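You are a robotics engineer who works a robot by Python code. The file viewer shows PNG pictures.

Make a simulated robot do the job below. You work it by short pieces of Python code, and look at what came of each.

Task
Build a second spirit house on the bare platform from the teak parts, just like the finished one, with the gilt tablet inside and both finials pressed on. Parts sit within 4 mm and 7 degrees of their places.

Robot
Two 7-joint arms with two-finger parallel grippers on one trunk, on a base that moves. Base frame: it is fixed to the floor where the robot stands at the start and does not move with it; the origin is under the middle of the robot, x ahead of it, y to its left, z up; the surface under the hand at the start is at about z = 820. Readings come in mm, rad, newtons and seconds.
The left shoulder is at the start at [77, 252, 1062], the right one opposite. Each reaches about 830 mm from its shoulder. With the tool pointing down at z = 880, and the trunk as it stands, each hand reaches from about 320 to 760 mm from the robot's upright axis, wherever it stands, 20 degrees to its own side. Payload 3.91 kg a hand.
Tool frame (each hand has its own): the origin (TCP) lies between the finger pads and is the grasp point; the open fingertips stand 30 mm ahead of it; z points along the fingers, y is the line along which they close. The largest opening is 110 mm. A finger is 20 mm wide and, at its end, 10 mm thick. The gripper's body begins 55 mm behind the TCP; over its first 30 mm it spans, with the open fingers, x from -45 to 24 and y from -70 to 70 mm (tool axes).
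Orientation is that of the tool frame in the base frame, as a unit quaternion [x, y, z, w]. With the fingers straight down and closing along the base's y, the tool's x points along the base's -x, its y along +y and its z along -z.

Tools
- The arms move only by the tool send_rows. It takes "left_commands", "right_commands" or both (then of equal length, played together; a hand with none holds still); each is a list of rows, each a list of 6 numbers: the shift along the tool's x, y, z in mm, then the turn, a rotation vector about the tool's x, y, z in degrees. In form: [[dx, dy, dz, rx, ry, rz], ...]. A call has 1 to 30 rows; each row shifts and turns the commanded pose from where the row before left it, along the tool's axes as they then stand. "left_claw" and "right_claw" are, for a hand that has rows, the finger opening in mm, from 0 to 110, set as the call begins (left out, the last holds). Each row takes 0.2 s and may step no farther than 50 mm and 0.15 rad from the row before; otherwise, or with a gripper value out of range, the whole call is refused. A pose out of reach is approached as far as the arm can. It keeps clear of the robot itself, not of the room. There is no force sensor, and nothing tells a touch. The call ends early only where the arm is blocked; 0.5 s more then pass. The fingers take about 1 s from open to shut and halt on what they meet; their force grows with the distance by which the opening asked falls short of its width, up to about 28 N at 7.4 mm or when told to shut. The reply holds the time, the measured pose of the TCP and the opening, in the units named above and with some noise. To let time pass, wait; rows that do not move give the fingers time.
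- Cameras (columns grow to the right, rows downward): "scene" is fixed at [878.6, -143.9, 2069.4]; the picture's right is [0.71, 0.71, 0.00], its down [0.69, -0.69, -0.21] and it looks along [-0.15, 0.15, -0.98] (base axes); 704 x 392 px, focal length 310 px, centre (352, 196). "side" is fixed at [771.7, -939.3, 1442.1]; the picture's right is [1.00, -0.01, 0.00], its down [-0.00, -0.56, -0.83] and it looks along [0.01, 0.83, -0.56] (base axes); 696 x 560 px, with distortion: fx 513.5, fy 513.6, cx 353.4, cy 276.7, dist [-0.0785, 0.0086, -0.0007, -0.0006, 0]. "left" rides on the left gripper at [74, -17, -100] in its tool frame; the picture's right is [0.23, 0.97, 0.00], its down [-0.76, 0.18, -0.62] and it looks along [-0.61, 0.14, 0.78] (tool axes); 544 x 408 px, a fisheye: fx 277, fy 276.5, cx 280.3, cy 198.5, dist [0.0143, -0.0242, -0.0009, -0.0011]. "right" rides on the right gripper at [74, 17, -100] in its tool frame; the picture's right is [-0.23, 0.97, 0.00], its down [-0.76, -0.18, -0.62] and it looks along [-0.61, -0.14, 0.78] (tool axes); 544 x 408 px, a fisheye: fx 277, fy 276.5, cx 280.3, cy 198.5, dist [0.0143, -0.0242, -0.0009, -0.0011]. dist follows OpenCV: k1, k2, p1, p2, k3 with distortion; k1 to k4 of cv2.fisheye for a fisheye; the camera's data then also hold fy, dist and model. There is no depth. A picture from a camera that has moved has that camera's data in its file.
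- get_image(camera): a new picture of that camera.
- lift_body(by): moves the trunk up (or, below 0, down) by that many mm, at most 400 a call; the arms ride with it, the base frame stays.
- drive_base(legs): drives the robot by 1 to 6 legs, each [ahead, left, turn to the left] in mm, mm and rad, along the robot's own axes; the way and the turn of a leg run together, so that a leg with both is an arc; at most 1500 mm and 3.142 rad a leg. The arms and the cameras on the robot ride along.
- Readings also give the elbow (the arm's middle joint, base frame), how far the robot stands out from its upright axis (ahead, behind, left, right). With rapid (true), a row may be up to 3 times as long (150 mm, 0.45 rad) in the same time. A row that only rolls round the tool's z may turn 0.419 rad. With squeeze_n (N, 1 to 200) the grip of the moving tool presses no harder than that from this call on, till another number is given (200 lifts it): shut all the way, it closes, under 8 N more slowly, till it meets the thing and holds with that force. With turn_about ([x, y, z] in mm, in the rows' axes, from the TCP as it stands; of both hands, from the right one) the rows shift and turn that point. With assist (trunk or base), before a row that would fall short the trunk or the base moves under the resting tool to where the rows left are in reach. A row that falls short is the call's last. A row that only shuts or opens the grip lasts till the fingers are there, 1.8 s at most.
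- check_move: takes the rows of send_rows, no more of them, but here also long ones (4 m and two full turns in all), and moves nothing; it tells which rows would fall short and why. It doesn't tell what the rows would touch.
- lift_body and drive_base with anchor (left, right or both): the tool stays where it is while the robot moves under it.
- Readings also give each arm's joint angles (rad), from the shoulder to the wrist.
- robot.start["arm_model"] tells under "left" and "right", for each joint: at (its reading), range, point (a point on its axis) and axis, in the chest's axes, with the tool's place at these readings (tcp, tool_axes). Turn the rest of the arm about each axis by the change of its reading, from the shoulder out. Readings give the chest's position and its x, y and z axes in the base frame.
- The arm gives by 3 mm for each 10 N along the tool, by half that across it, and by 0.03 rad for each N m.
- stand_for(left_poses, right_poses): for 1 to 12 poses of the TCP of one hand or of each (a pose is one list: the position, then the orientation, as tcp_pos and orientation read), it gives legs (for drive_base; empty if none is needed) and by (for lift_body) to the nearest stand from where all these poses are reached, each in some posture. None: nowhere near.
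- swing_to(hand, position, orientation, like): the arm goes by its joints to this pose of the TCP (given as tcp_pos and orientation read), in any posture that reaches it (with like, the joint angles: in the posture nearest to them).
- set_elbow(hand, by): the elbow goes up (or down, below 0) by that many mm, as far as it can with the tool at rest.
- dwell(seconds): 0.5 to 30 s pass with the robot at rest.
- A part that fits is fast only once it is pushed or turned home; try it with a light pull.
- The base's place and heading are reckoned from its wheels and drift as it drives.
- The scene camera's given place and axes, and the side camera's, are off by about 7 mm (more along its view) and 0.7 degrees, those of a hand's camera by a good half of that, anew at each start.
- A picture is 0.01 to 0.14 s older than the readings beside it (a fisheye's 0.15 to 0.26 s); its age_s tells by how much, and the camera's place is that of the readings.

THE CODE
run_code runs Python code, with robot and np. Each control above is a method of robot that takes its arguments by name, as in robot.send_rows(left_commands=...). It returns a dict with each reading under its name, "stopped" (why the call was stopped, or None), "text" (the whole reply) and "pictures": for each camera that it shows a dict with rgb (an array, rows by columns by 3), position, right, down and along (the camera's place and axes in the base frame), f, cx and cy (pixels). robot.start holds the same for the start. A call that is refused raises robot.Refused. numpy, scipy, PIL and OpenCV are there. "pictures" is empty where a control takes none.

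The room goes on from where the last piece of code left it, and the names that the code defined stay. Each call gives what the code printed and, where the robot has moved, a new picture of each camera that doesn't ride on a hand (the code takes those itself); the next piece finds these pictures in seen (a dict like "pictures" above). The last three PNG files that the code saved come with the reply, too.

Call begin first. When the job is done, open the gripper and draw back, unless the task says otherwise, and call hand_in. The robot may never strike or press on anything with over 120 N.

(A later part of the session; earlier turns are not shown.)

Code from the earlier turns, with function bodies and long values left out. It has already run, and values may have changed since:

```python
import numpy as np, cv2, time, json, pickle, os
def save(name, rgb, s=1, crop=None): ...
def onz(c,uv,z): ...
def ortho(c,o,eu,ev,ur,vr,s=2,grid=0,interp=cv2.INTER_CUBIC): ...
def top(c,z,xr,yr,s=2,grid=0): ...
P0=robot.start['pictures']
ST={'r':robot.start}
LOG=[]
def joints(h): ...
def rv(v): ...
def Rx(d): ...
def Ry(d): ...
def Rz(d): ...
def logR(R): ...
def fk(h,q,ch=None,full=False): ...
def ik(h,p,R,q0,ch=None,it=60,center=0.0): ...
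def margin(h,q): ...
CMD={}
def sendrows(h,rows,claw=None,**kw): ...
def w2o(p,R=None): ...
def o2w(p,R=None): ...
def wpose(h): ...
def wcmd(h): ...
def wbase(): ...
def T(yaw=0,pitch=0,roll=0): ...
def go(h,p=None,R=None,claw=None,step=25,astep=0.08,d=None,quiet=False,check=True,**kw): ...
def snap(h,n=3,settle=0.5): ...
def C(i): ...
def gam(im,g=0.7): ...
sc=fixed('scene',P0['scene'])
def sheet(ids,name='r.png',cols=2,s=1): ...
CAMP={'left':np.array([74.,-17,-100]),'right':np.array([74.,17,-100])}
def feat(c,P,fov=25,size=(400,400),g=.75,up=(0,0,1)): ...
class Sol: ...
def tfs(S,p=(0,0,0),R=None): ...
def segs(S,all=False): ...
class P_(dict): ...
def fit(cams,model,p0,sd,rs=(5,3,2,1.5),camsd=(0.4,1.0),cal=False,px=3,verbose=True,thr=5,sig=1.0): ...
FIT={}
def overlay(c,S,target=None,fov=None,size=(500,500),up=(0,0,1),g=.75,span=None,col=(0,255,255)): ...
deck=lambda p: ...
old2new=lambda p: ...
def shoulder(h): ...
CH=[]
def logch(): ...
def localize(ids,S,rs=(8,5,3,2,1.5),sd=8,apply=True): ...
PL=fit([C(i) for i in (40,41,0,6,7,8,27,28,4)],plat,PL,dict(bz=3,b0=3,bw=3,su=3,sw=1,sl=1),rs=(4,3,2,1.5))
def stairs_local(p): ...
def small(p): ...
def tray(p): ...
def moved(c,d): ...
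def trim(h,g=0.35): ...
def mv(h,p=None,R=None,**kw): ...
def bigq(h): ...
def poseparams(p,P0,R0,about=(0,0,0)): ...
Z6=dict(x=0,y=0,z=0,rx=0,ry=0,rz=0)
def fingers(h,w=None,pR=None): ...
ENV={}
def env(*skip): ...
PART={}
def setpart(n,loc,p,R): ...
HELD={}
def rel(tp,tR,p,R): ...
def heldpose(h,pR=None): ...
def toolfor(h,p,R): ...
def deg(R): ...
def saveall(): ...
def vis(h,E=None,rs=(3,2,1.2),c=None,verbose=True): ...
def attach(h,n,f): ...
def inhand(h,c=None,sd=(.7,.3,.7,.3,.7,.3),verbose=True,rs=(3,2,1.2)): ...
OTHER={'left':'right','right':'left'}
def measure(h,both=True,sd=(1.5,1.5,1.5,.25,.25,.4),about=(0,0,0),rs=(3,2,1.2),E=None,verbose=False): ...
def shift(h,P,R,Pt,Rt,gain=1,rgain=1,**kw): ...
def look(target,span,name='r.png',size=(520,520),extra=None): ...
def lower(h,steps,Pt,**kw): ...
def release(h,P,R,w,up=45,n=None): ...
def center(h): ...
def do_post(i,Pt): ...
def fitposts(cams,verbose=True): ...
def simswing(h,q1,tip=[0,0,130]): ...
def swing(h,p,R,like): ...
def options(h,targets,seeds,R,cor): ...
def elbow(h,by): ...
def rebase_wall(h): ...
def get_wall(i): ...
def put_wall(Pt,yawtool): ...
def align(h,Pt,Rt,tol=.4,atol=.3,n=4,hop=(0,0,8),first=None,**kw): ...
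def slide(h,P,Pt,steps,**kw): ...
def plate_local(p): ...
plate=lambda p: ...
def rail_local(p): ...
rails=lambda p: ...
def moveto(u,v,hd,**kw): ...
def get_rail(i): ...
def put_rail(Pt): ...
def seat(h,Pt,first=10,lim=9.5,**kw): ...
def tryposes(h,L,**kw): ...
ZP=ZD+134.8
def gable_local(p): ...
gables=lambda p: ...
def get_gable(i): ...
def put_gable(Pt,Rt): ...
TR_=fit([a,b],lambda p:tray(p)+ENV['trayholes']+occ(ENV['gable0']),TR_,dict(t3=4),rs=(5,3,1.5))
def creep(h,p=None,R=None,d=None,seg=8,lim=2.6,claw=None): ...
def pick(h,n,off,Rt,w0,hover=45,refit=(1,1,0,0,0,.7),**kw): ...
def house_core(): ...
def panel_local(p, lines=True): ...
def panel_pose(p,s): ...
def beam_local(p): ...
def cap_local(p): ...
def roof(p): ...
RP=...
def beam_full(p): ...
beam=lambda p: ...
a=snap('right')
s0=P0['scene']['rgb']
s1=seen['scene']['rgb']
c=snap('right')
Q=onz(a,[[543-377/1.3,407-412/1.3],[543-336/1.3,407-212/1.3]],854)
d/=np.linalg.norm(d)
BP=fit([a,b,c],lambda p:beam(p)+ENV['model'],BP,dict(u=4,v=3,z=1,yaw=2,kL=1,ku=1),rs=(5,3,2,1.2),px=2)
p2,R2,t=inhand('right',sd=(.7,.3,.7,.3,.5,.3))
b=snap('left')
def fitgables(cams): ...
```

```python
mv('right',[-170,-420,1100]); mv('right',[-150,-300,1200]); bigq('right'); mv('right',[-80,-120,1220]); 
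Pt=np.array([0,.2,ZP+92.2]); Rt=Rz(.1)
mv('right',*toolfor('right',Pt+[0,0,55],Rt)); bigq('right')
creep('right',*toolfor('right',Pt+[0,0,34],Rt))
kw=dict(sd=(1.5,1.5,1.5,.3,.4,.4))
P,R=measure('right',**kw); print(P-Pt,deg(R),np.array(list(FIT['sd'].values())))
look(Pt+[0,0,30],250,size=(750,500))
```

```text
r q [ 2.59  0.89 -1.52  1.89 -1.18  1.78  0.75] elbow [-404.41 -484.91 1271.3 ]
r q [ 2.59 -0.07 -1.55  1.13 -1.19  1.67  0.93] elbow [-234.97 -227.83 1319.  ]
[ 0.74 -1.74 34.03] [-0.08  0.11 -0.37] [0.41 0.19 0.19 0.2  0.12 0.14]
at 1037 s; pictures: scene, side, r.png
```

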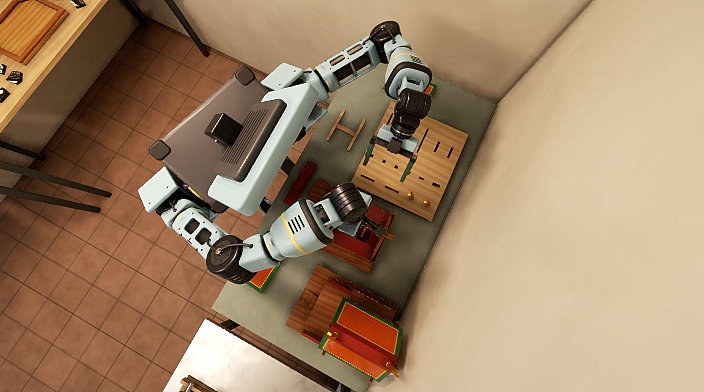

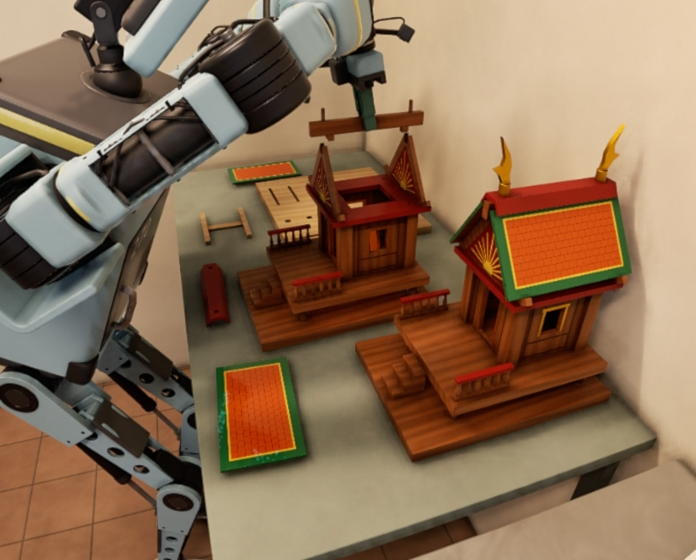

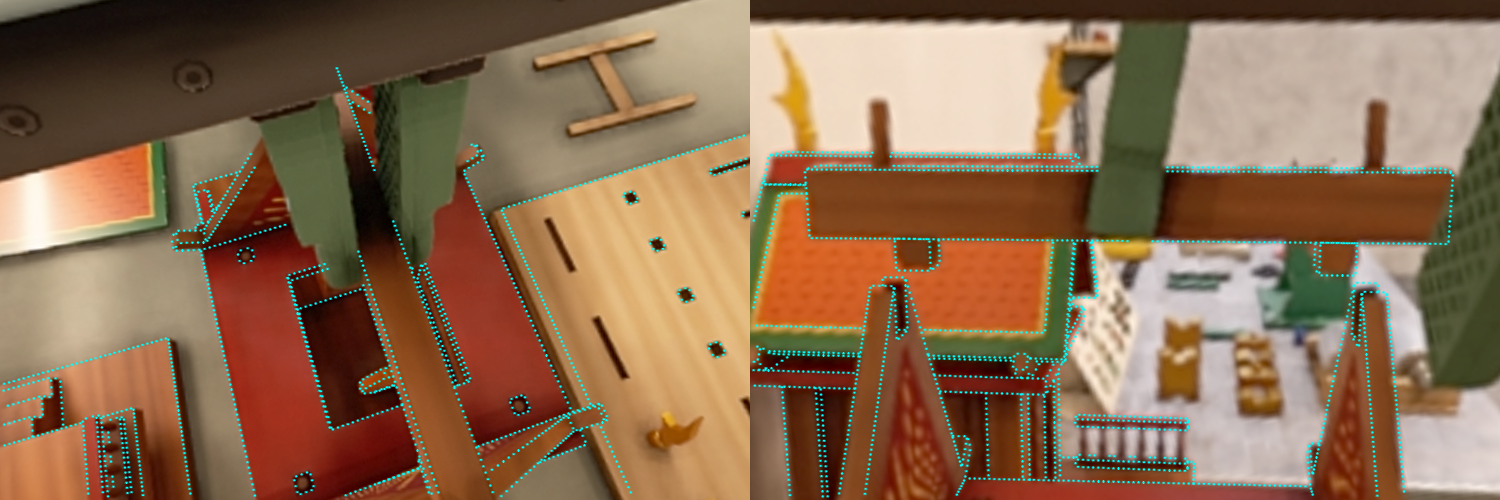

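```python
shift('right',P,R,Pt+[0,0,32],Rt); creep('right',d=[0,0,-9])
P,R=align('right',Pt+[0,0,23],Rt,tol=.35,atol=.2,n=5,**kw)
P,R=lower('right',[7],Pt,**kw)
look(Pt+[0,0,20],250,size=(750,400))
```

```text
align 358 e [-0.07  0.94  1.05] rot [-0.1  -0.05  0.03] med 0.25
align 360 e [-0.16 -0.56 -0.31] rot [-0.11  0.03  0.01] med 0.25
align 362 e [-0.08  0.06  0.53] rot [ 0.35 -0.15  0.35] med 0.25
align 364 e [-0.62  0.26 -0.5 ] rot [ 0.13  0.31 -0.18] med 0.25
align 366 e [ 0.   -0.37  0.06] rot [-0.07 -0.14  0.1 ] med 0.24
align 368 e [ 0.28 -0.24 -0.5 ] rot [-0.03 -0.1   0.1 ] med 0.26
down 7 part [ 0.29 -0.4  16.27] rot [-0.04 -0.14  0.19] err [-0.14 -0.96  0.85] [-0.08  0.05  0.04]
at 1056 s; pictures: scene, side, r.png
```

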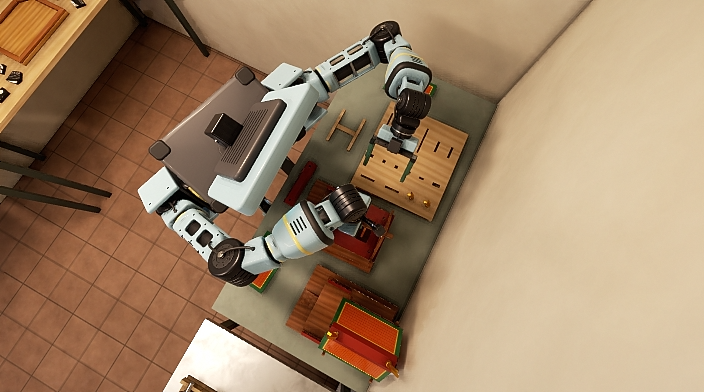

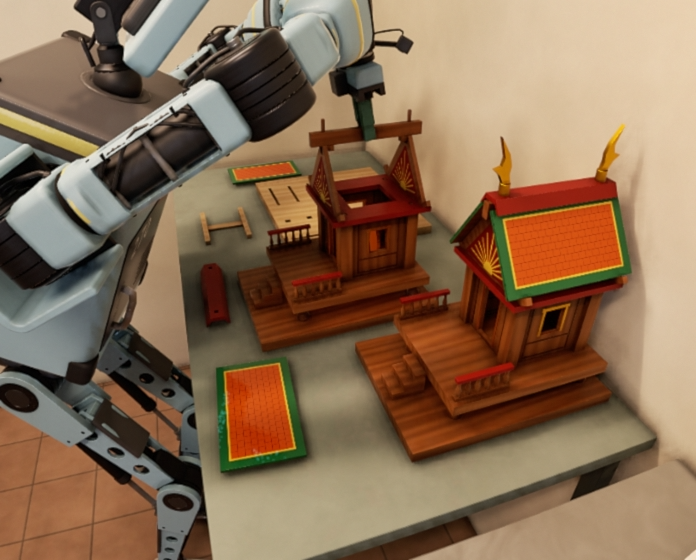

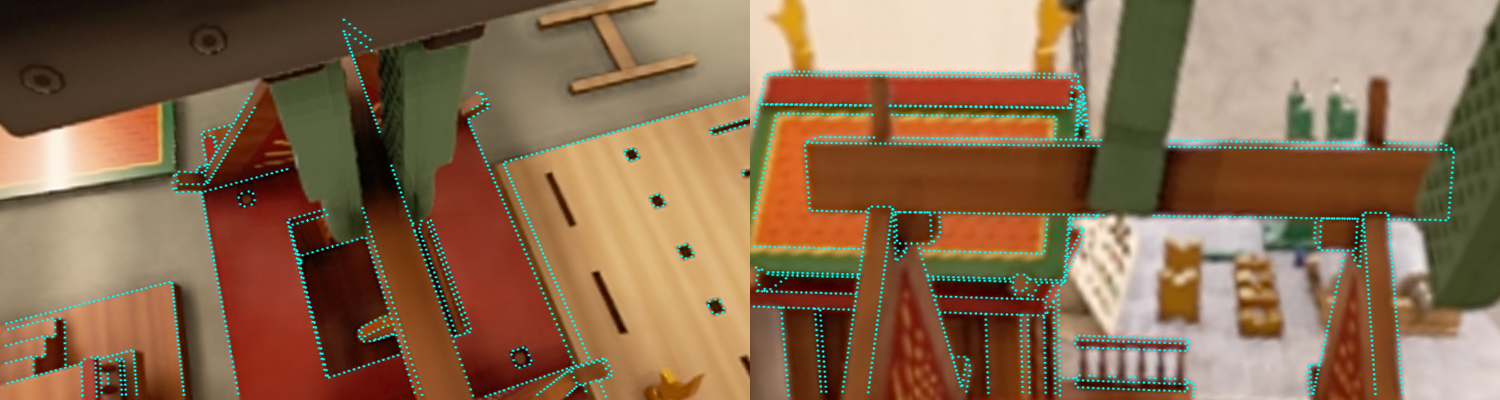

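```python
P,R=slide('right',P,Pt,[4,4,4,6],**kw)
look(Pt+[0,0,10],250,size=(750,400))
```

```text
down 4.0 part [ 0.21 -0.27 12.07] rot [-0.08 -0.19  0.14] err [ 0.16 -0.93  0.58] [-0.09  0.01 -0.02]
down 4.0 part [ 0.22 -0.    8.1 ] rot [-0.05 -0.17  0.16] err [ 0.13 -0.16  0.57] [-0.06  0.01 -0.01]
down 4.0 part [0.36 0.05 4.4 ] rot [-0.06 -0.17  0.2 ] err [ 0.37 -0.17  1.39] [-0.02  0.02  0.02]
down 5.0 part [-0.39 -0.39  0.56] rot [-0.   -0.01  0.1 ] err [-0.21 -0.51  2.36] [-0.04  0.14  0.02]
at 1062 s; pictures: scene, side, r.png
```

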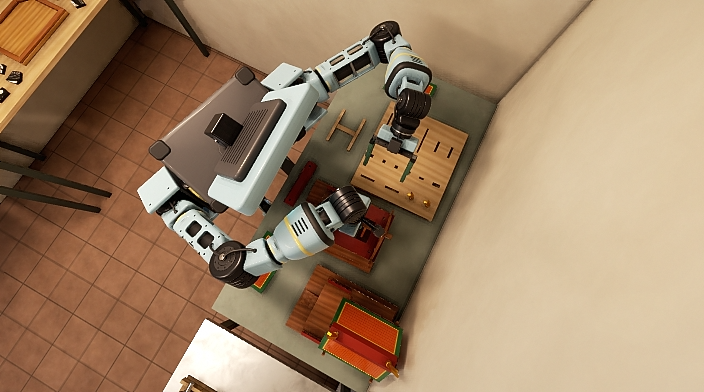

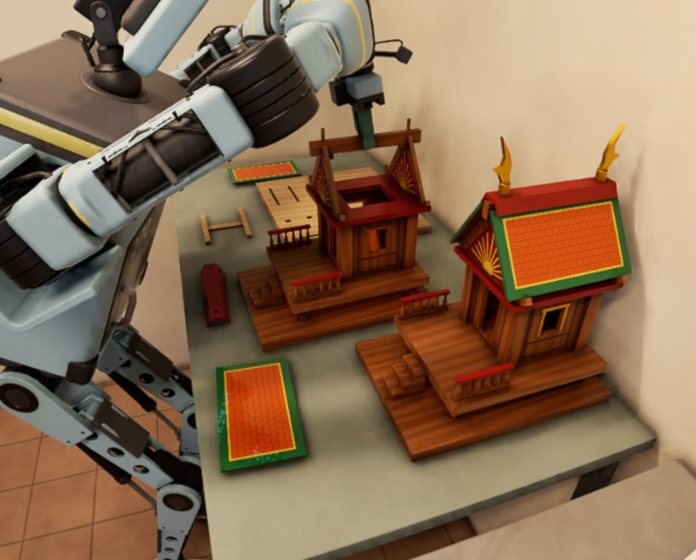

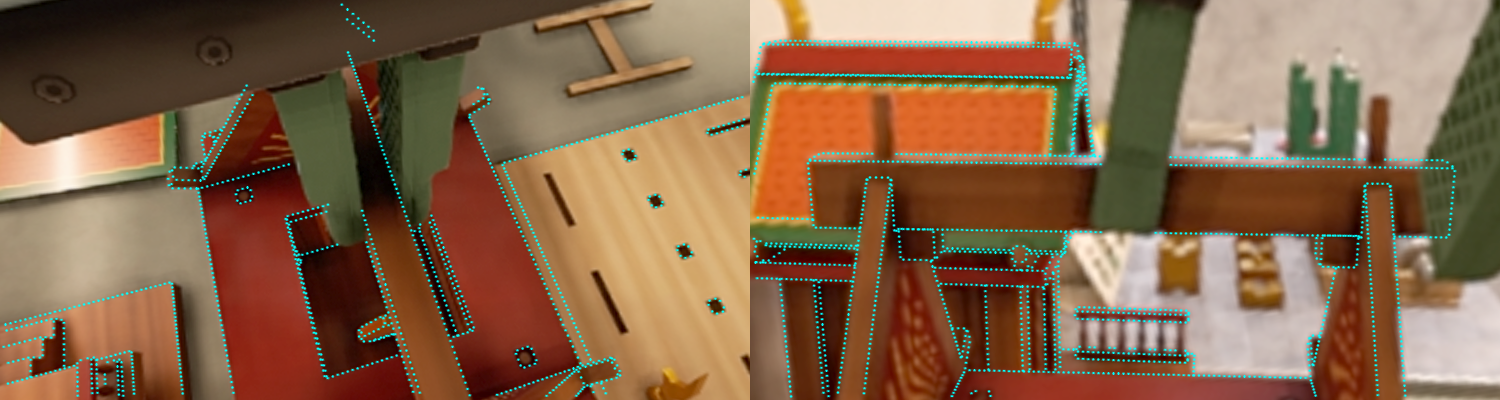

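```python
PB=np.array([-.1,.1,ZP+92.7])
release('right',PB,Rz(.1),36,up=0); go('right',d=[-10,0,70],quiet=True,step=10); saveall()
# finger profile of the left hand as the right camera saw it
c=C(297); l=C(296); print(c['raw']['cam'],l['raw']['cam'],l['raw']['st']['left_opening'])
im1=gam(ortho(c,l['tp']+l['tR']@[10,0,0],l['tR'][:,1],-l['tR'][:,2],(-80,80),(-40,80),4,10),.7)
def lp(p): return tfs(panel_local(P_({**RP,**p})),[p.u,p.v,p.z],Rz(p.yaw))
save('r.png',im1)
save('l.png',np.hstack([gam(top(C(i),838,(-190,70),(590,770),2.2,20),.7) for i in (36,38,330)]))
```

```text
right left 48.8
at 1066 s; pictures: scene, side, r.png, l.png
```

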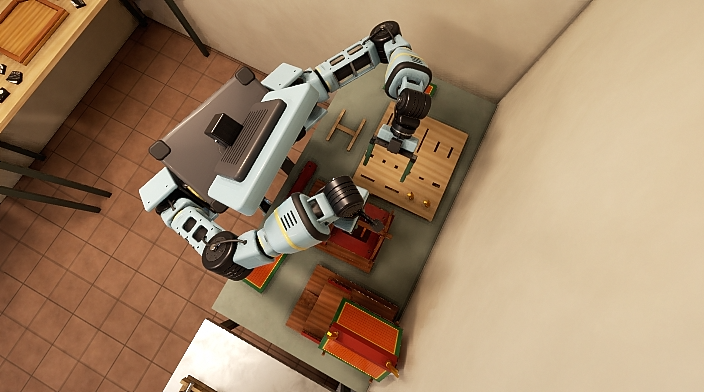

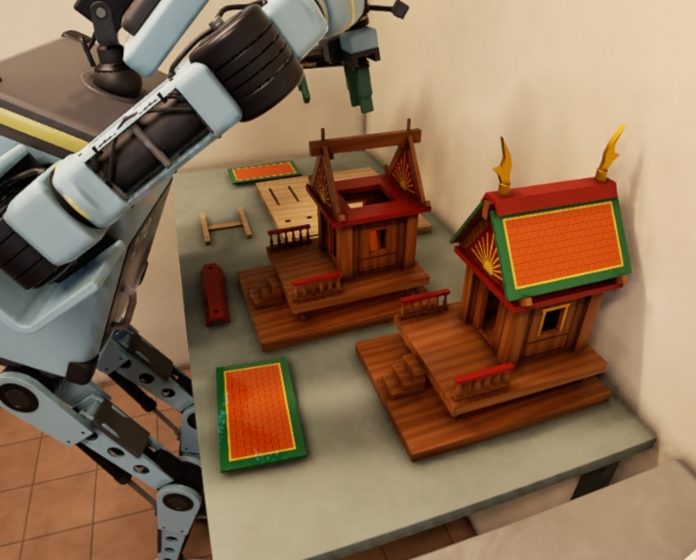

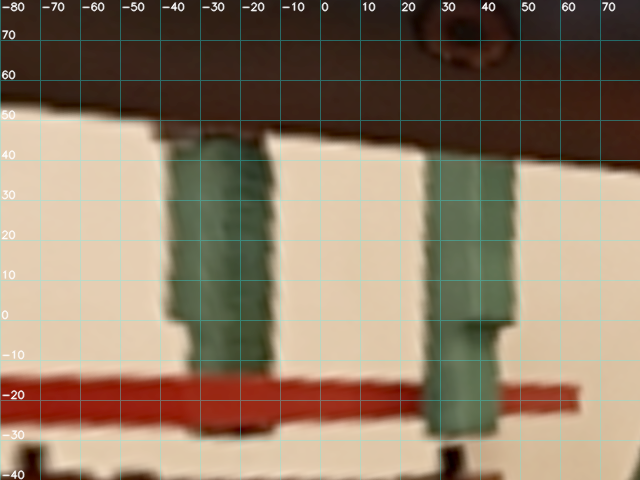

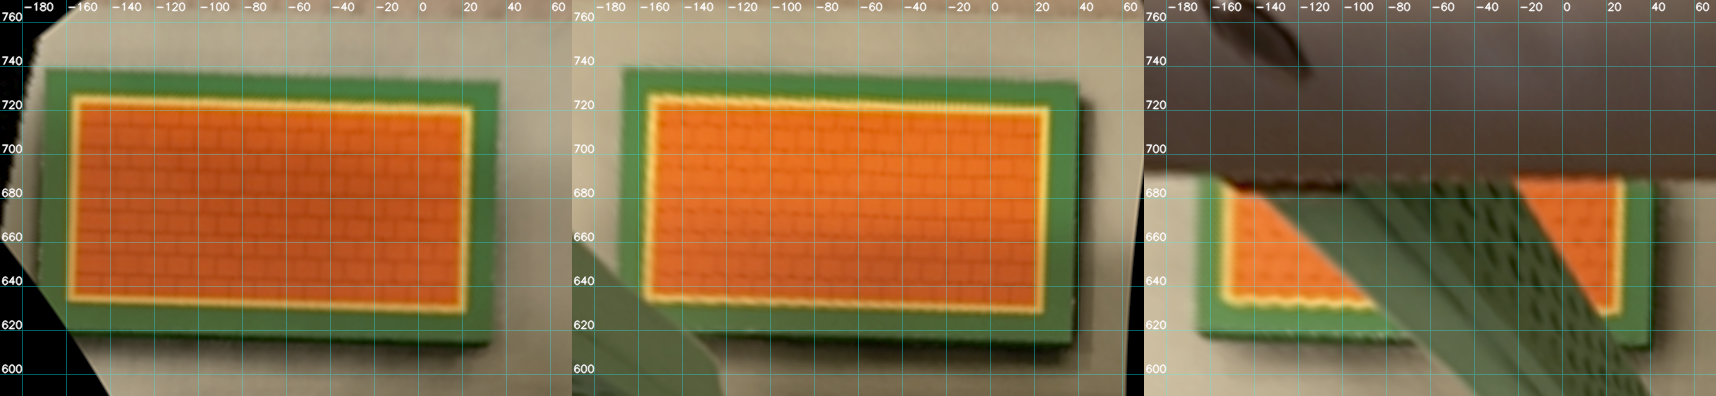

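```python
def lp(p): return tfs(tfs(panel_local(p),[0,-p.pW/2,0]),[p.u,p.v,p.z],Rz(p.yaw))
sdp=dict(u=4,v=4,z=4,yaw=1.5,f0=3,f1=3,fs=1,pW=1,pL=1,pt=.5)
PA=fit([C(i) for i in(33,34,36,37,38,32,46,312,347,1)],lambda p:lp(p)+tray(TR_),P_({**RP,**dict(u=-67,v=676,z=831,yaw=-1.5,f0=14,f1=14)}),sdp,rs=(3,2,1.2,1))
ca=FIT['cams']
q=old2new([468,-563,0]); print(q)
PN=fit([C(i) for i in(20,21,0,5,8,27,9,41)],lambda p:lp(p)+deck(PL),P_({**RP,**dict(u=q[0]+1,v=q[1],z=831,yaw=83,f0=14,f1=14)}),sdp,rs=(6,4,2,1.2,1))
save('r.png',np.hstack([overlay(ca[2],lp(PA),size=(500,400)),overlay(FIT['cams'][1],lp(PN),size=(500,400)),overlay(FIT['cams'][3],lp(PN),size=(500,400))]))
```

```text
fit n=2553 med=0.13 | u=-66.33(0.2) v=680.28(0.5) z=828.65(0.5) yaw=-1.58(0.1) f0=13.19(0.2) f1=11.92(0.3) fs=12.83(0.2) pW=120.49(0.3) pL=209.78(0.4) pt=5.10(0.2)
[-285.47 -257.71    0.  ]
fit n=3386 med=0.14 | u=-282.53(0.2) v=-259.48(0.3) z=833.78(0.2) yaw=83.25(0.1) f0=12.82(0.1) f1=12.59(0.2) fs=13.13(0.1) pW=120.12(0.2) pL=210.13(0.3) pt=0.49(0.1)
at 1066 s; pictures: r.png
```

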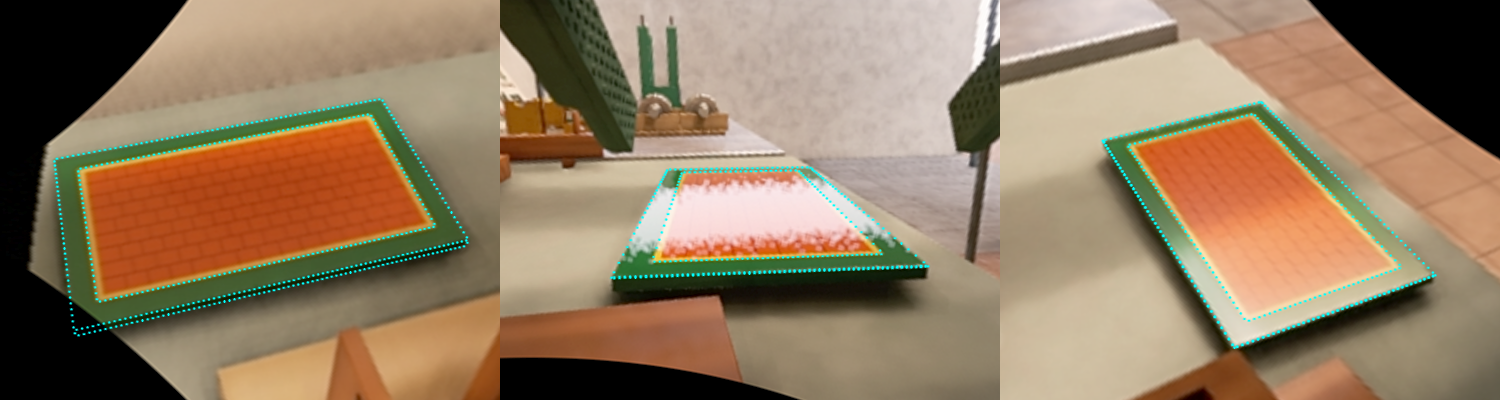

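```python
ZT=820.3
save('r.png',np.hstack([gam(top(C(347),ZT,(-420,100),(200,880),1,50),.8),gam(top(C(239),ZT,(-420,100),(200,880),1,50),.8),gam(top(C(20),ZT,(-480,-50),(-560,120),1,50),.8)]))
def tedge(p): return [Sol([[p.a+p.k*v/1000,v,ZT] for v in(v0,v1)],[(0,1)]) for v0,v1 in((-480,-380),(-150,-110),(110,260),(480,740))]
TE=fit([C(i) for i in(347,239,20,21,238,310,8,40,41)],lambda p:tedge(p)+deck(PL)+tray(TR_),P_(a=-359,k=32),dict(a=6,k=10),rs=(6,4,2,1.2))
```

```text
fit n=1879 med=0.18 | a=-366.55(0.3) k=33.87(1.1)
at 1066 s; pictures: r.png
```

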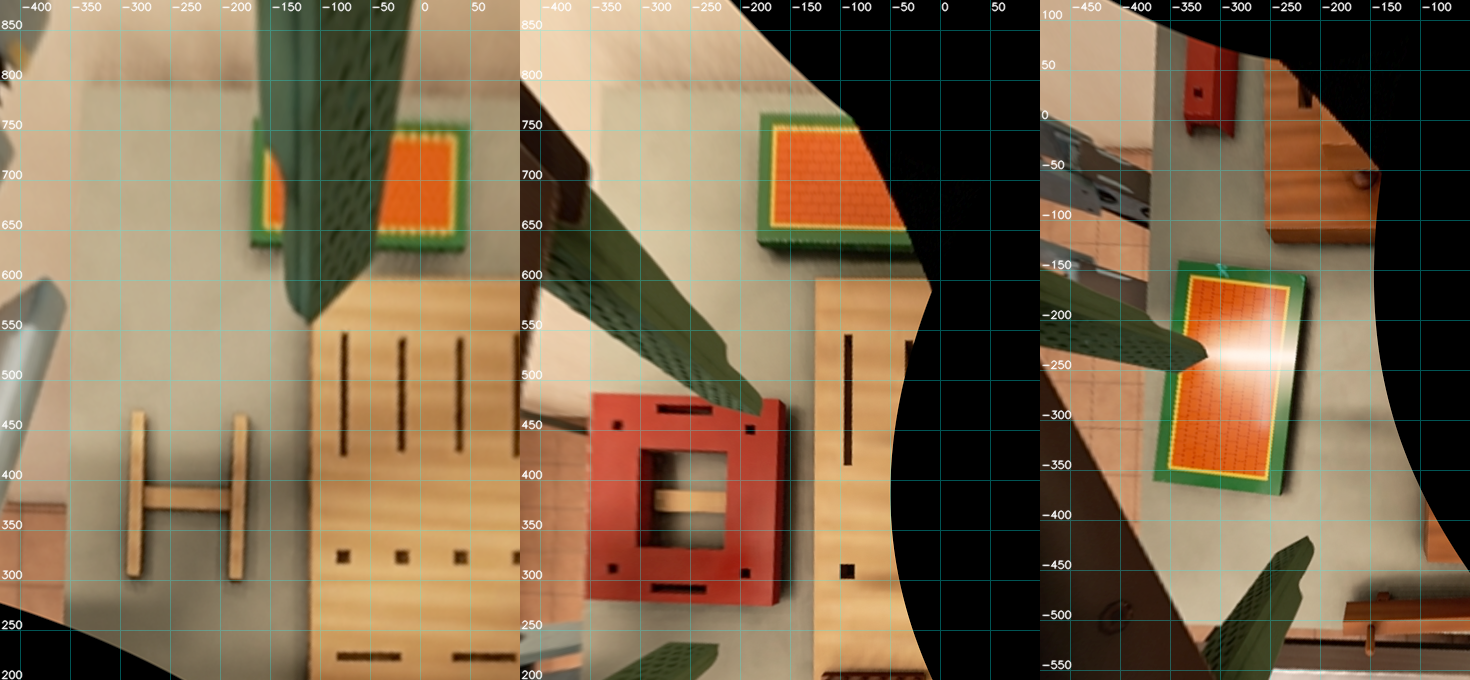

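```python
RP.update(f0=13,f1=13,fs=13,pL=210,pW=120.2,pt=5.7)
def panel_c(): return tfs(panel_local(RP),[0,-RP.pW/2,0])   # origin: middle of the underside
setpart('panelN',panel_c(),[PN.u,PN.v,828.5],Rz(PN.yaw)); setpart('panelF',panel_c(),[PA.u,PA.v,828.5],Rz(PA.yaw))
ENV['edge']=[Sol([[TE.a+TE.k*v/1000,v,ZT] for v in(-490,760)],[(0,1)])]
mv('right',[-130,-170,1230]); mv('right',[-150,-280,1120],T(-180,0))
mv('left',[0,260,1200],T(180,0)); mv('left',[-20,250,1120],T(90,0))
moveto(-760,-70,0,turn_first=False)
print(wpose('left')[0],wpose('right')[0],shoulder('left'),shoulder('right'))
mv('right',[-300,-260,1000],T(-90,0),claw=110); mv('right',[-290,-240,980],T(-7,0)); bigq('right'); a=snap('right')
mv('left',[-290,120,1100],T(0,15)); b=snap('left')
localize([a['id'],b['id']],env()); print(wbase())
sheet([a['id'],b['id']],s=1.2)
```

```text
drive None [116.3, -362.5, 0.356] chest [154.7, -348.9, 1153.8]
base [-757.08  -69.23    0.9 ]
[-369.06  256.84 1118.9 ] [-319.62 -286.22 1118.8 ] [-702.25  183.03 1144.96] [-694.45 -320.94 1145.16]
r q [ 2.12  0.73 -1.6   1.94 -1.5   1.58 -1.8 ] elbow [-423.89 -515.03 1168.1 ]
fit n=2032 med=0.22 | u=-1.24(0.4) v=5.58(0.4) yaw=0.39(0.0) z=-0.25(0.3)
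[-757.27  -69.65    0.5 ]
at 1099 s; pictures: scene, side, r.png
```

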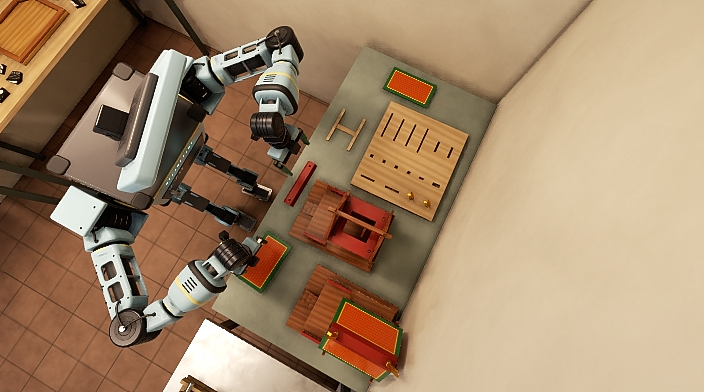

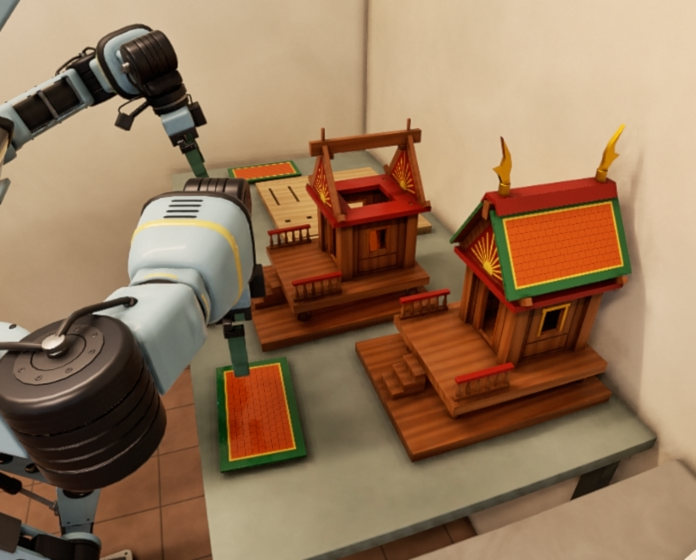

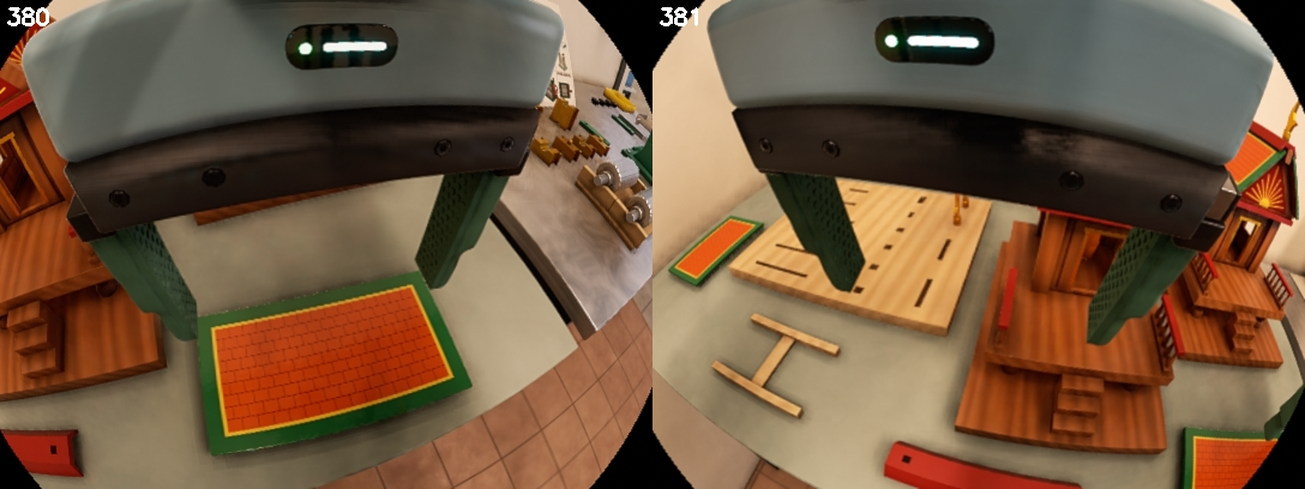

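```python
mv('right',[-340,-300,940],T(5,40)); bigq('right')
tryposes('right',[([-385,-300,872],T(8,72)),([-370,-320,875],T(10,70))])
a=snap('right'); print(a['position'])
P=PART['panelN'][1]; R=PART['panelN'][2]
save('r.png',np.vstack([gam(ortho(a,P+R@[0,60,0],-R[:,0],[0,0,1],(-125,125),(-25,25),5,10),.55),feat(a,P,60,(1250,330),.55)]))
```

```text
Traceback (most recent call last):
  File "code103", line 2, in <module>
    mv('right',[-340,-300,940],T(5,40)); bigq('right')
    ~~^^^^^^^^^^^^^^^^^^^^^^^^^^^^^^^^^
RuntimeError: right hand would fall short: row 7 (row 7: joint 4 at its end (1 is at the shoulder); short by 11.0 mm and 0.087 rad; the last pose is in reach with the trunk moved by 50.0 mm; with assist the robot looks for a place from which the rows are in reach)
at 1099 s; pictures: scene, side
```

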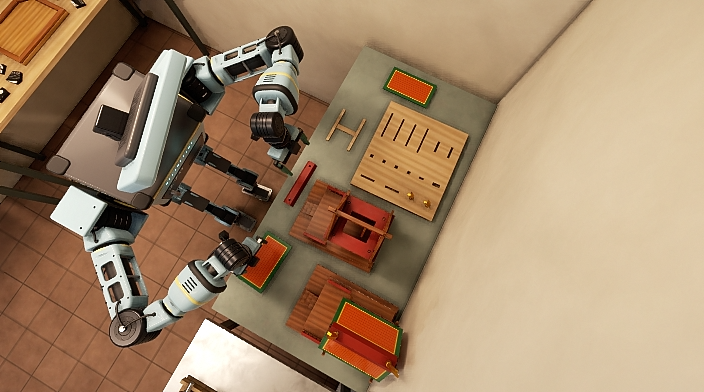

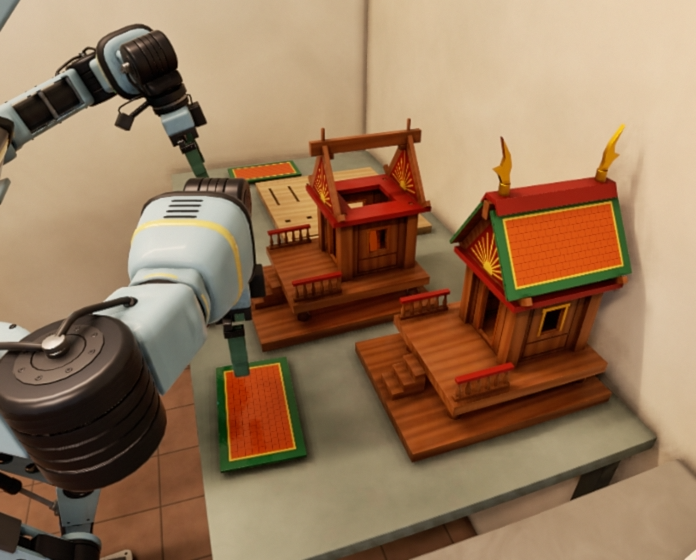

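```python
def scw(uv,z): return old2new(onz(sc,uv,z))
for n,uv,z in [('foot1',(110,194),0),('foot2',(100,210),0),('foot3',(208,55),0),('benchedge a',(0,140),850),('benchedge b',(130,0),850),('bench b@750',(130,0),750),('other table corner',(207,320),820),('other table front',(165,392),820),('wall foot',(268,77),0),('wall foot2',(150,15),0)]: print(n,scw(uv,z))
```

```text
foot1 [-1663.72  -395.41     0.  ]
foot2 [-1662.12  -516.58     0.  ]
foot3 [-1602.84   819.       0.  ]
benchedge a [-1516.97  -282.44   850.  ]
benchedge b [-1409.16   531.57   850.  ]
bench b@750 [-1527.28   585.39   750.  ]
other table corner [-380.15 -544.9   820.  ]
other table front [-393.51 -821.37  820.  ]
wall foot [-1103.14   844.62     0.  ]
wall foot2 [-2194.13   936.99     0.  ]
at 1099 s; pictures: none, as the robot has not moved
```

```python
moveto(-868,-70,.5)
mv('right',[-300,-260,990],T(0,15)); a=snap('right'); mv('left',[-330,110,1100],T(0,20)); b=snap('left')
localize([a['id'],b['id']],env()); print(wbase())
mv('right',[-340,-290,940],T(3,40)); bigq('right')
tryposes('right',[([-385,-280,872],T(5,72)),([-370,-300,875],T(8,70))])
a=snap('right'); print(a['position'])
P=PART['panelN'][1]; R=PART['panelN'][2]
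save('r.png',np.vstack([gam(ortho(a,P+R@[0,60,0],-R[:,0],[0,0,1],(-125,125),(-25,25),5,10),.55),feat(a,P,60,(1250,330),.55)]))
```

```text
drive None [9.5, -402.6, 0.352] chest [53.1, -386.5, 1150.3]
base [-871.43  -70.98    0.27]
fit n=2200 med=0.22 | u=0.20(0.3) v=0.02(0.4) yaw=0.02(0.0) z=-0.74(0.3)
[-871.95  -70.66    0.25]
r q [ 2.    0.95 -1.72  2.18 -2.37  1.23 -1.77] elbow [-587.19 -572.5  1127.6 ]
right hand would fall short: row 3, 4, 5 (row 3: joint 5 at its end (1 is at the shoulder); short by 15.0 mm and 0.105 rad; another posture of the arm
right hand would fall short: row 3, 4, 5 (row 3: joint 5 at its end (1 is at the shoulder); short by 10.0 mm and 0.07 rad; another posture of the arm 
[-468.05 -278.45  971.81]
at 1107 s; pictures: scene, side, r.png
```

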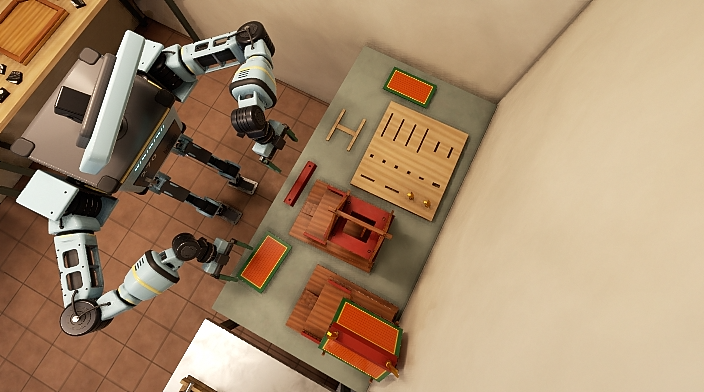

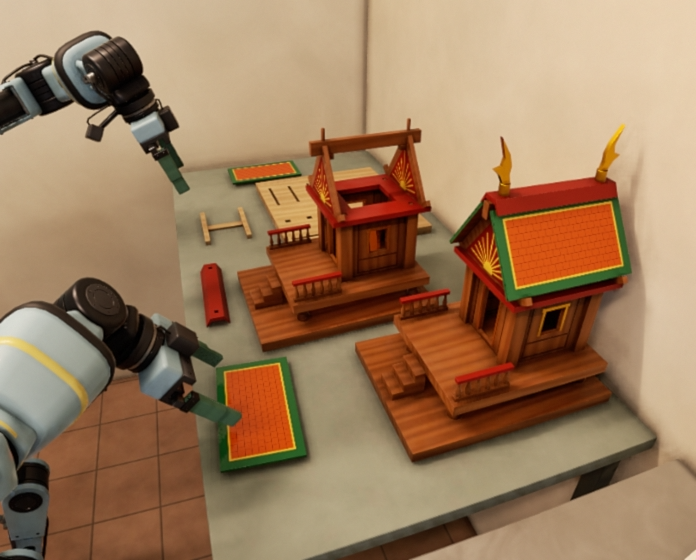

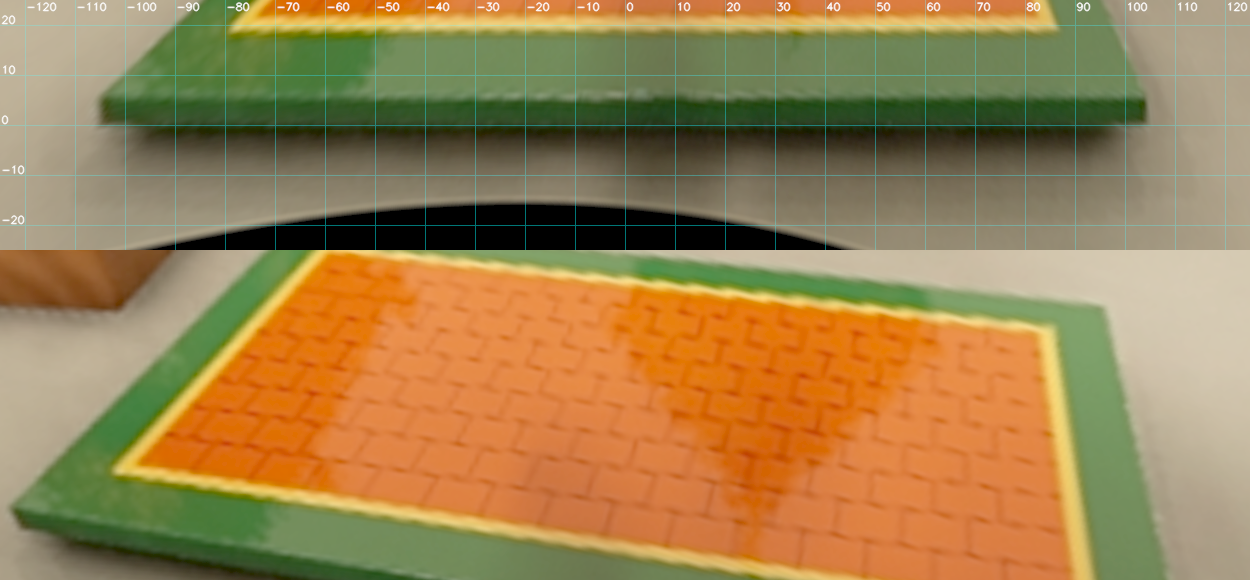

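```python
def H(roll,yaw=0,pitch=90): return T(yaw,pitch)@Rz(roll)
def chest_at(u,v,hd,z=1150):
    zs=[c[0][2] for c in CH[:4]]; x=np.interp(z,zs,[c[0][0] for c in CH[:4]]); a=np.interp(z,zs,[np.degrees(np.arcsin(-c[1][2,0])) for c in CH[:4]])
    return w2o(np.array([u,v,0])+Rz(hd)@[x,0,z],Rz(hd)@Ry(a))
def sols(h,p,R,ch=None,seeds=None,show=True):
    out=[]
    seeds=seeds or [[2.2,.8,-1.6,1.8,a,b,c] for a,b in((-2,1),(1,-1),(0,-1)) for c in(-2,0,2)]
    for s in seeds:
        q,e1,e2=ik(h,*w2o(p,R),s,ch,center=.08)
        if e1<1 and e2<.01 and not any(np.abs(q[4:]-o[4:]).max()<.7 for o in out): out.append(q)
    if show:
        for q in out: print('   ',q,'m %.2f'%margin(h,q).min(),'elbow',o2w(fk(h,q,ch,True)[2][3]))
    return out
print(H(90),H(-90))
for n,p,R,ch in [('press0',[-282,-259,864],T(-7),None),('press-90',[-270,-330,864],T(-90),None),('pinch+',[-385,-330,831],H(90),None),('pinch-',[-385,-330,831],H(-90),None),('place+',[-117,-46,1092],Rx(54.7)@H(90),chest_at(-700,0,0)),('place-',[-117,-46,1092],Rx(54.7)@H(-90),chest_at(-700,0,0))]:
    print(n); sols('right',p,R,ch)
```

```text
[[-0.  0.  1.]
 [ 1.  0.  0.]
 [-0.  1. -0.]] [[-0. -0.  1.]
 [-1.  0.  0.]
 [-0. -1. -0.]]
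press0
    [ 1.96  0.53 -1.73  1.36 -1.59  1.37 -2.18] m 0.64 elbow [-504.79 -463.16 1116.71]
    [ 1.87  0.54 -1.59  1.36  1.46 -1.45  0.96] m 0.56 elbow [-508.26 -464.91 1094.91]
press-90
    [ 1.9   0.65 -1.62  1.31 -1.64  1.42 -0.89] m 0.59 elbow [-524.71 -497.15 1103.28]
    [ 1.78  0.65 -1.43  1.31  1.38 -1.51  2.24] m 0.49 elbow [-529.02 -496.24 1077.01]
pinch+
    [ 1.46  0.94 -2.02  2.04 -0.9  -1.46 -2.58] m 0.43 elbow [-627.82 -573.2  1013.53]
    [ 0.14  0.03  0.01  2.04 -0.08 -0.14  1.68] m 0.44 elbow [-883.31 -333.94  817.22]
pinch-
    [ 0.15 -0.16  0.14  2.04 -2.28  0.23  0.62] m 0.24 elbow [-878.33 -274.25  819.36]
    [ 0.62  0.9  -0.97  2.04 -1.09 -1.    0.26] m 0.48 elbow [-751.89 -566.37  921.06]
place+
    [ 2.73 -0.04 -2.48  2.01 -2.7   1.45  1.95] m 0.09 elbow [-371.4  -221.29 1337.68]
    [ 2.11  0.37 -1.82  2.01 -0.   -1.63 -1.96] m 0.38 elbow [-320.05 -346.35 1161.75]
    [ 0.84 -0.33 -0.45  2.01 -0.66 -0.98  2.81] m 0.07 elbow [-496.87 -131.64  864.27]
place-
    [ 2.61  0.09 -2.35  2.01 -2.8   1.52 -1.37] m 0.07 elbow [-350.48 -262.22 1307.84]
    [ 1.29  0.22 -0.95  2.01 -0.48 -1.41  0.35] m 0.50 elbow [-382.75 -299.62  933.27]
    [ 2.19  0.35 -1.9   2.01  0.05 -1.62  1.26] m 0.38 elbow [-320.53 -340.19 1184.28]
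at 1107 s; pictures: none, as the robot has not moved
```

```python
q=joints('right').copy(); q[5]=.4; q[0]+=.1
p,R=o2w(*fk('right',q)); print(p,R[:,2])
p=p+[-40,0,40]
qq,e1,e2=ik('right',*w2o(p,R),q); print(qq)
q1=qq.copy(); q1[4]+=np.pi; q1[5]*=-1; q1[6]+=np.pi; print(q1)
for t in np.linspace(0,1,5): pp,RR=o2w(*fk('right',qq+(q1-qq)*t)); print(pp)
print(wpose('left')[0])
```

```text
[-354.23 -153.17 1051.83] [ 0.55  0.75 -0.37]
[ 2.19  1.01 -1.68  2.33 -2.3   0.5  -1.74]
[ 2.19  1.01 -1.68  2.33  0.84 -0.5   1.41]
[-394.23 -153.17 1091.83]
[-452.9  -119.55 1106.7 ]
[-452.27 -111.55 1153.59]
[-407.99 -128.87 1155.18]
[-394.26 -153.14 1091.81]
[-331.49  110.22 1099.5 ]
at 1107 s; pictures: none, as the robot has not moved
```

```python
p=p+[0,-90,0]; mv('right',p,R); bigq('right')
qq=joints('right'); q1=qq.copy(); q1[4]+=np.pi; q1[5]*=-1; q1[6]+=np.pi
swing('right',p,R,q1)
mv('right',[-420,-300,980],H(-45,5,75)); bigq('right')
mv('right',[-425,-310,835],H(-90)); bigq('right')
a=snap('right'); print(a['position'])
P=PART['panelN'][1]; R=PART['panelN'][2]
save('r.png',np.vstack([gam(ortho(a,P+R@[0,60,0],-R[:,0],[0,0,1],(-125,125),(-25,25),5,10),.55),feat(a,P,60,(1250,330),.55)]))
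```

```text
r q [ 2.1   1.29 -1.57  2.31 -1.72  0.42 -2.41] elbow [-682.27 -632.93 1149.8 ]
swing None [-394.76 -242.53 1092.4 ]
r q [ 2.02  1.29 -1.51  2.31  1.41 -0.43  0.73] elbow [-684.33 -632.18 1149.  ]
Traceback (most recent call last):
  File "code108", line 5, in <module>
    mv('right',[-420,-300,980],H(-45,5,75)); bigq('right')
    ~~^^^^^^^^^^^^^^^^^^^^^^^^^^^^^^^^^^^^^
RuntimeError: right hand would fall short: row 6, 7, 8, 9, 10, 11 (row 6: joint 4 at its end (1 is at the shoulder); short by 11.0 mm and 0.105 rad; the last pose is in reach with the trunk moved by 50.0 mm; with assist the robot looks for a place from which the rows are in reach)
at 1115 s; pictures: scene, side
```

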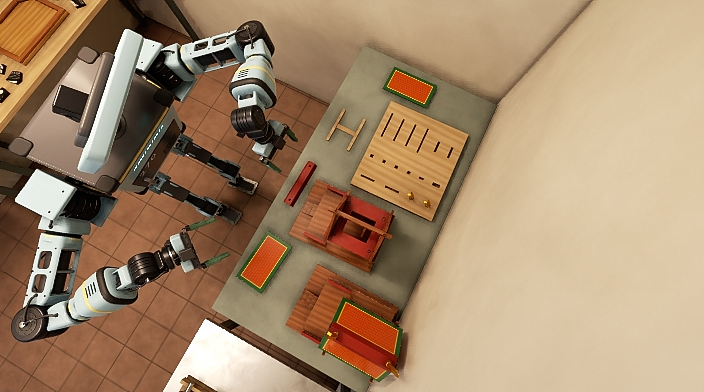

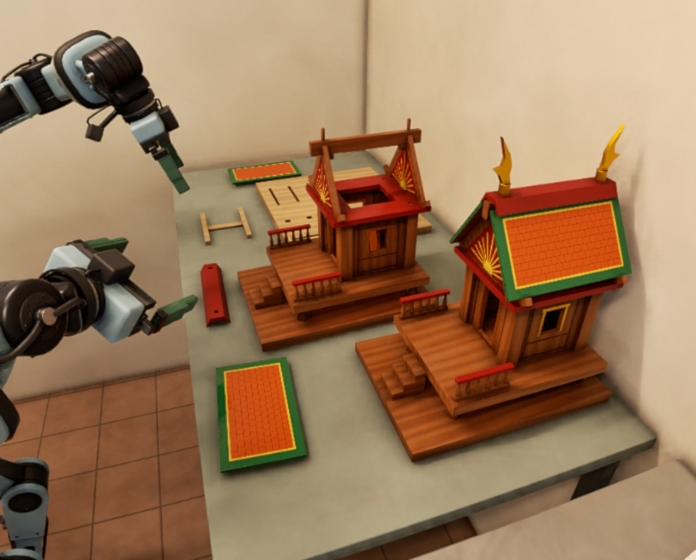

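```python
lib = r'''
OB={'table':([-368,-510,770],[300,800,820.3]),'table2':([-390,-1500,700],[400,-540,835]),'t2stuff':([-330,-1500,700],[400,-640,1000]),
'base':([-245,-125,800],[105,125,843]),'deck':([-180,-110,800],[90,110,940]),'house':([-94,-85,800],[94,85,1035]),'eaves':([-105,-98,1030],[105,98,1075]),'roof':([-105,-60,1030],[105,60,1115]),'ridge':([-105,-25,1030],[105,25,1172]),
'mbase':([-100,-440,800],[260,-177,843]),'mdeck':([-35,-422,800],[245,-195,940]),'mhouse':([42,-412,800],[260,-210,1075]),'mroof':([42,-372,1030],[260,-250,1160]),'mfin':([42,-325,1100],[260,-298,1242]),
'tray':([-116,176,800],[246,568,843]),'fins':([110,205,800],[215,228,928]),'rest':([-295,295,800],[-175,460,833]),'cap':([-335,-105,800],[-285,105,842]),
'wallB':([288,-2000,0],[500,2000,3000]),'wallL':([-3000,790,0],[500,1000,3000])}
def spheres(h,q,w=None,ch=None):
    p,R,pts,ax=fk(h,q,ch,True); p,R=o2w(p,R); el=o2w(pts[3]); wr=o2w(pts[5]); sh=o2w(pts[1]); w=(ST['r'][h+'_opening'] if w is None else w)/2
    S=[('tip',p+R@[0,s*(w+5),22],11) for s in(-1,1)]+[('finger',p+R@[0,s*(w+7),z],13) for s in(-1,1) for z in(-5,-35)]
    S+=[('body',p+R@[-10,y,-88],38) for y in(-42,0,42)]+[('cam',p+R@(CAMP[h]+[5,0,-5]),27),('wrist',p+R@[0,0,-140],45),('wrist',wr,62)]
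    S+=[('forearm',wr+(el-wr)*t,66) for t in(.25,.5,.75)]+[('elbow',el,72),('upper',(el+sh)/2,60)]
    if h in HELD:
        n,pr,Rr=HELD[h]; G=segs(PART[n][0],True); V=np.concatenate([G[:,0],G.mean(1)])
        S+=[('held',x,1) for x in (V@Rr.T+pr)@R.T+p]
    return S
def clearance(h,qs,skip=(),w=None,ch=None):
    best={}
    for q in qs:
        S=spheres(h,q,w,ch); Pp=np.array([s[1] for s in S]); r=np.array([s[2] for s in S])
        for k,(lo,hi) in OB.items():
            if k in skip: continue
            d=np.linalg.norm(np.maximum(0,np.maximum(np.array(lo)-Pp,Pp-np.array(hi))),axis=1)-r; i=d.argmin()
            if d[i]<best.get(k,(1e9,))[0]: best[k]=(round(float(d[i])),S[i][0])
        o=OTHER[h]; S2=spheres(o,joints(o)); D=np.linalg.norm(Pp[:,None]-np.array([s[1] for s in S2])[None],axis=2)-r[:,None]-np.array([s[2] for s in S2])[None]
        if D.min()<best.get('other',(1e9,))[0]: best['other']=(round(float(D.min())),S[D.min(1).argmin()][0])
    return sorted(best.items(),key=lambda t:t[1][0])[:3]
def linq(h,p,R,n=10):
    p0,R0=wcmd(h); q=joints(h); qs=[]; w=logR(R0.T@R)
    for t in np.linspace(0,1,n+1)[1:]:
        q,e1,e2=ik(h,*w2o(p0+(np.asarray(p,float)-p0)*t,R0@rv(w*t)),q); qs.append(q)
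    return qs
def smv(h,p=None,R=None,minc=12,skip=(),**kw):
    "straight move with a clearance check"
    pc,Rc=wcmd(h); p=pc if p is None else p; R=Rc if R is None else R
    cl=clearance(h,linq(h,p,R),skip,w=max(kw.get('claw') or 0,ST['r'][h+'_opening']))
    if cl[0][1][0]<minc: raise RuntimeError('clearance %s'%cl)
    r=mv(h,p,R,**kw); print(h[0],wpose(h)[0],'q',joints(h),'clear',cl[0]); return r
def jgo(h,p,R,seed=None,minc=15,skip=(),dry=False,claw=None,center=.05):
    q0=joints(h); q1,e1,e2=ik(h,*w2o(p,R),q0 if seed is None else seed,center=center)
    if e1>1 or e2>.01: raise RuntimeError('no ik %s %.1f'%(q1,e1))
    n=int(np.ceil(np.abs(q1-q0).max()/.07))+2
    while True:
        ts=(1-np.cos(np.linspace(0,np.pi,int(n*1.4)+1)))[1:]/2; qs=[q0+(q1-q0)*t for t in ts]; ps=[fk(h,q) for q in qs]; ps[-1]=w2o(p,R)
        rows=[]; pp,RR=CMD[h]
        for pn,Rn in ps: rows.append([float(x) for x in np.r_[RR.T@(pn-pp),np.degrees(logR(RR.T@Rn))]]); pp,RR=pn,Rn
        A=np.array(rows)
        if np.linalg.norm(A[:,:3],axis=1).max()<32 and np.linalg.norm(A[:,3:],axis=1).max()<6: break
        n=int(n*1.25)+1
    cl=clearance(h,qs[::2]+[q1],skip); print('plan',q1,'rows',len(rows),'clear',cl)
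    if dry: return q1
    if cl[0][1][0]<minc: raise RuntimeError('clearance')
    for i in range(0,len(rows),24):
        t=robot.check_move(**{h+'_commands':rows[i:i+24]})['text']
        if 'fall short' in t: raise RuntimeError(t)
        r=sendrows(h,rows[i:i+24],claw)
        if r['stopped']: raise RuntimeError(r['stopped'])
    trim(h); print(h[0],wpose(h)[0],'q',joints(h),'elbow',o2w(ST['r'][h+'_elbow']))
'''
open('/workdir/lib10.py','w').write(lib); exec(lib)
jgo('right',[-450,-310,835],H(-90),seed=[.9,.9,-1.2,2.1,-1,-1.1,.3],claw=60)
a=snap('right'); print(a['position'])
P=PART['panelN'][1]; R=PART['panelN'][2]
save('r.png',np.vstack([gam(ortho(a,P+R@[0,60,0],-R[:,0],[0,0,1],(-125,125),(-25,25),5,10),.55),feat(a,P,60,(1250,330),.55)]))
```

```text
plan [ 0.68  0.97 -1.26  2.17 -1.16 -1.25  0.28] rows 54 clear [('table', (0, 'tip')), ('cap', (134, 'tip')), ('table2', (150, 'cam'))]
Traceback (most recent call last):
  File "code109", line 61, in <module>
    jgo('right',[-450,-310,835],H(-90),seed=[.9,.9,-1.2,2.1,-1,-1.1,.3],claw=60)
    ~~~^^^^^^^^^^^^^^^^^^^^^^^^^^^^^^^^^^^^^^^^^^^^^^^^^^^^^^^^^^^^^^^^^^^^^^^^^
RuntimeError: clearance
at 1115 s; pictures: none, as the robot has not moved
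```

```python
jgo('right',[-455,-320,915],H(-90),seed=[.9,.9,-1.2,2.3,-1,-1.1,.3],claw=60)
smv('right',[-440,-310,843],H(-90))
a=snap('right'); print(a['position'])
P=PART['panelN'][1]; R=PART['panelN'][2]
save('r.png',np.vstack([gam(ortho(a,P+R@[0,60,0],-R[:,0],[0,0,1],(-125,125),(-25,25),5,10),.55),feat(a,P,60,(1250,330),.55)]))
```

```text
plan [ 0.74  1.1  -1.2   2.43 -1.   -1.29  0.13] rows 51 clear [('table', (32, 'tip')), ('cap', (148, 'tip')), ('table2', (170, 'cam'))]
r [-455.05 -320.87  914.2 ] q [ 1.42  1.11 -1.95  2.44 -0.93 -1.55  0.31] elbow [-670.44 -604.99 1033.  ]
r [-440.38 -310.02  843.4 ] q [ 1.32  0.96 -1.96  2.19 -0.99 -1.56  0.44] clear ('table', (39, 'tip'))
[-545.13 -387.62  825.53]
at 1128 s; pictures: scene, side, r.png
```

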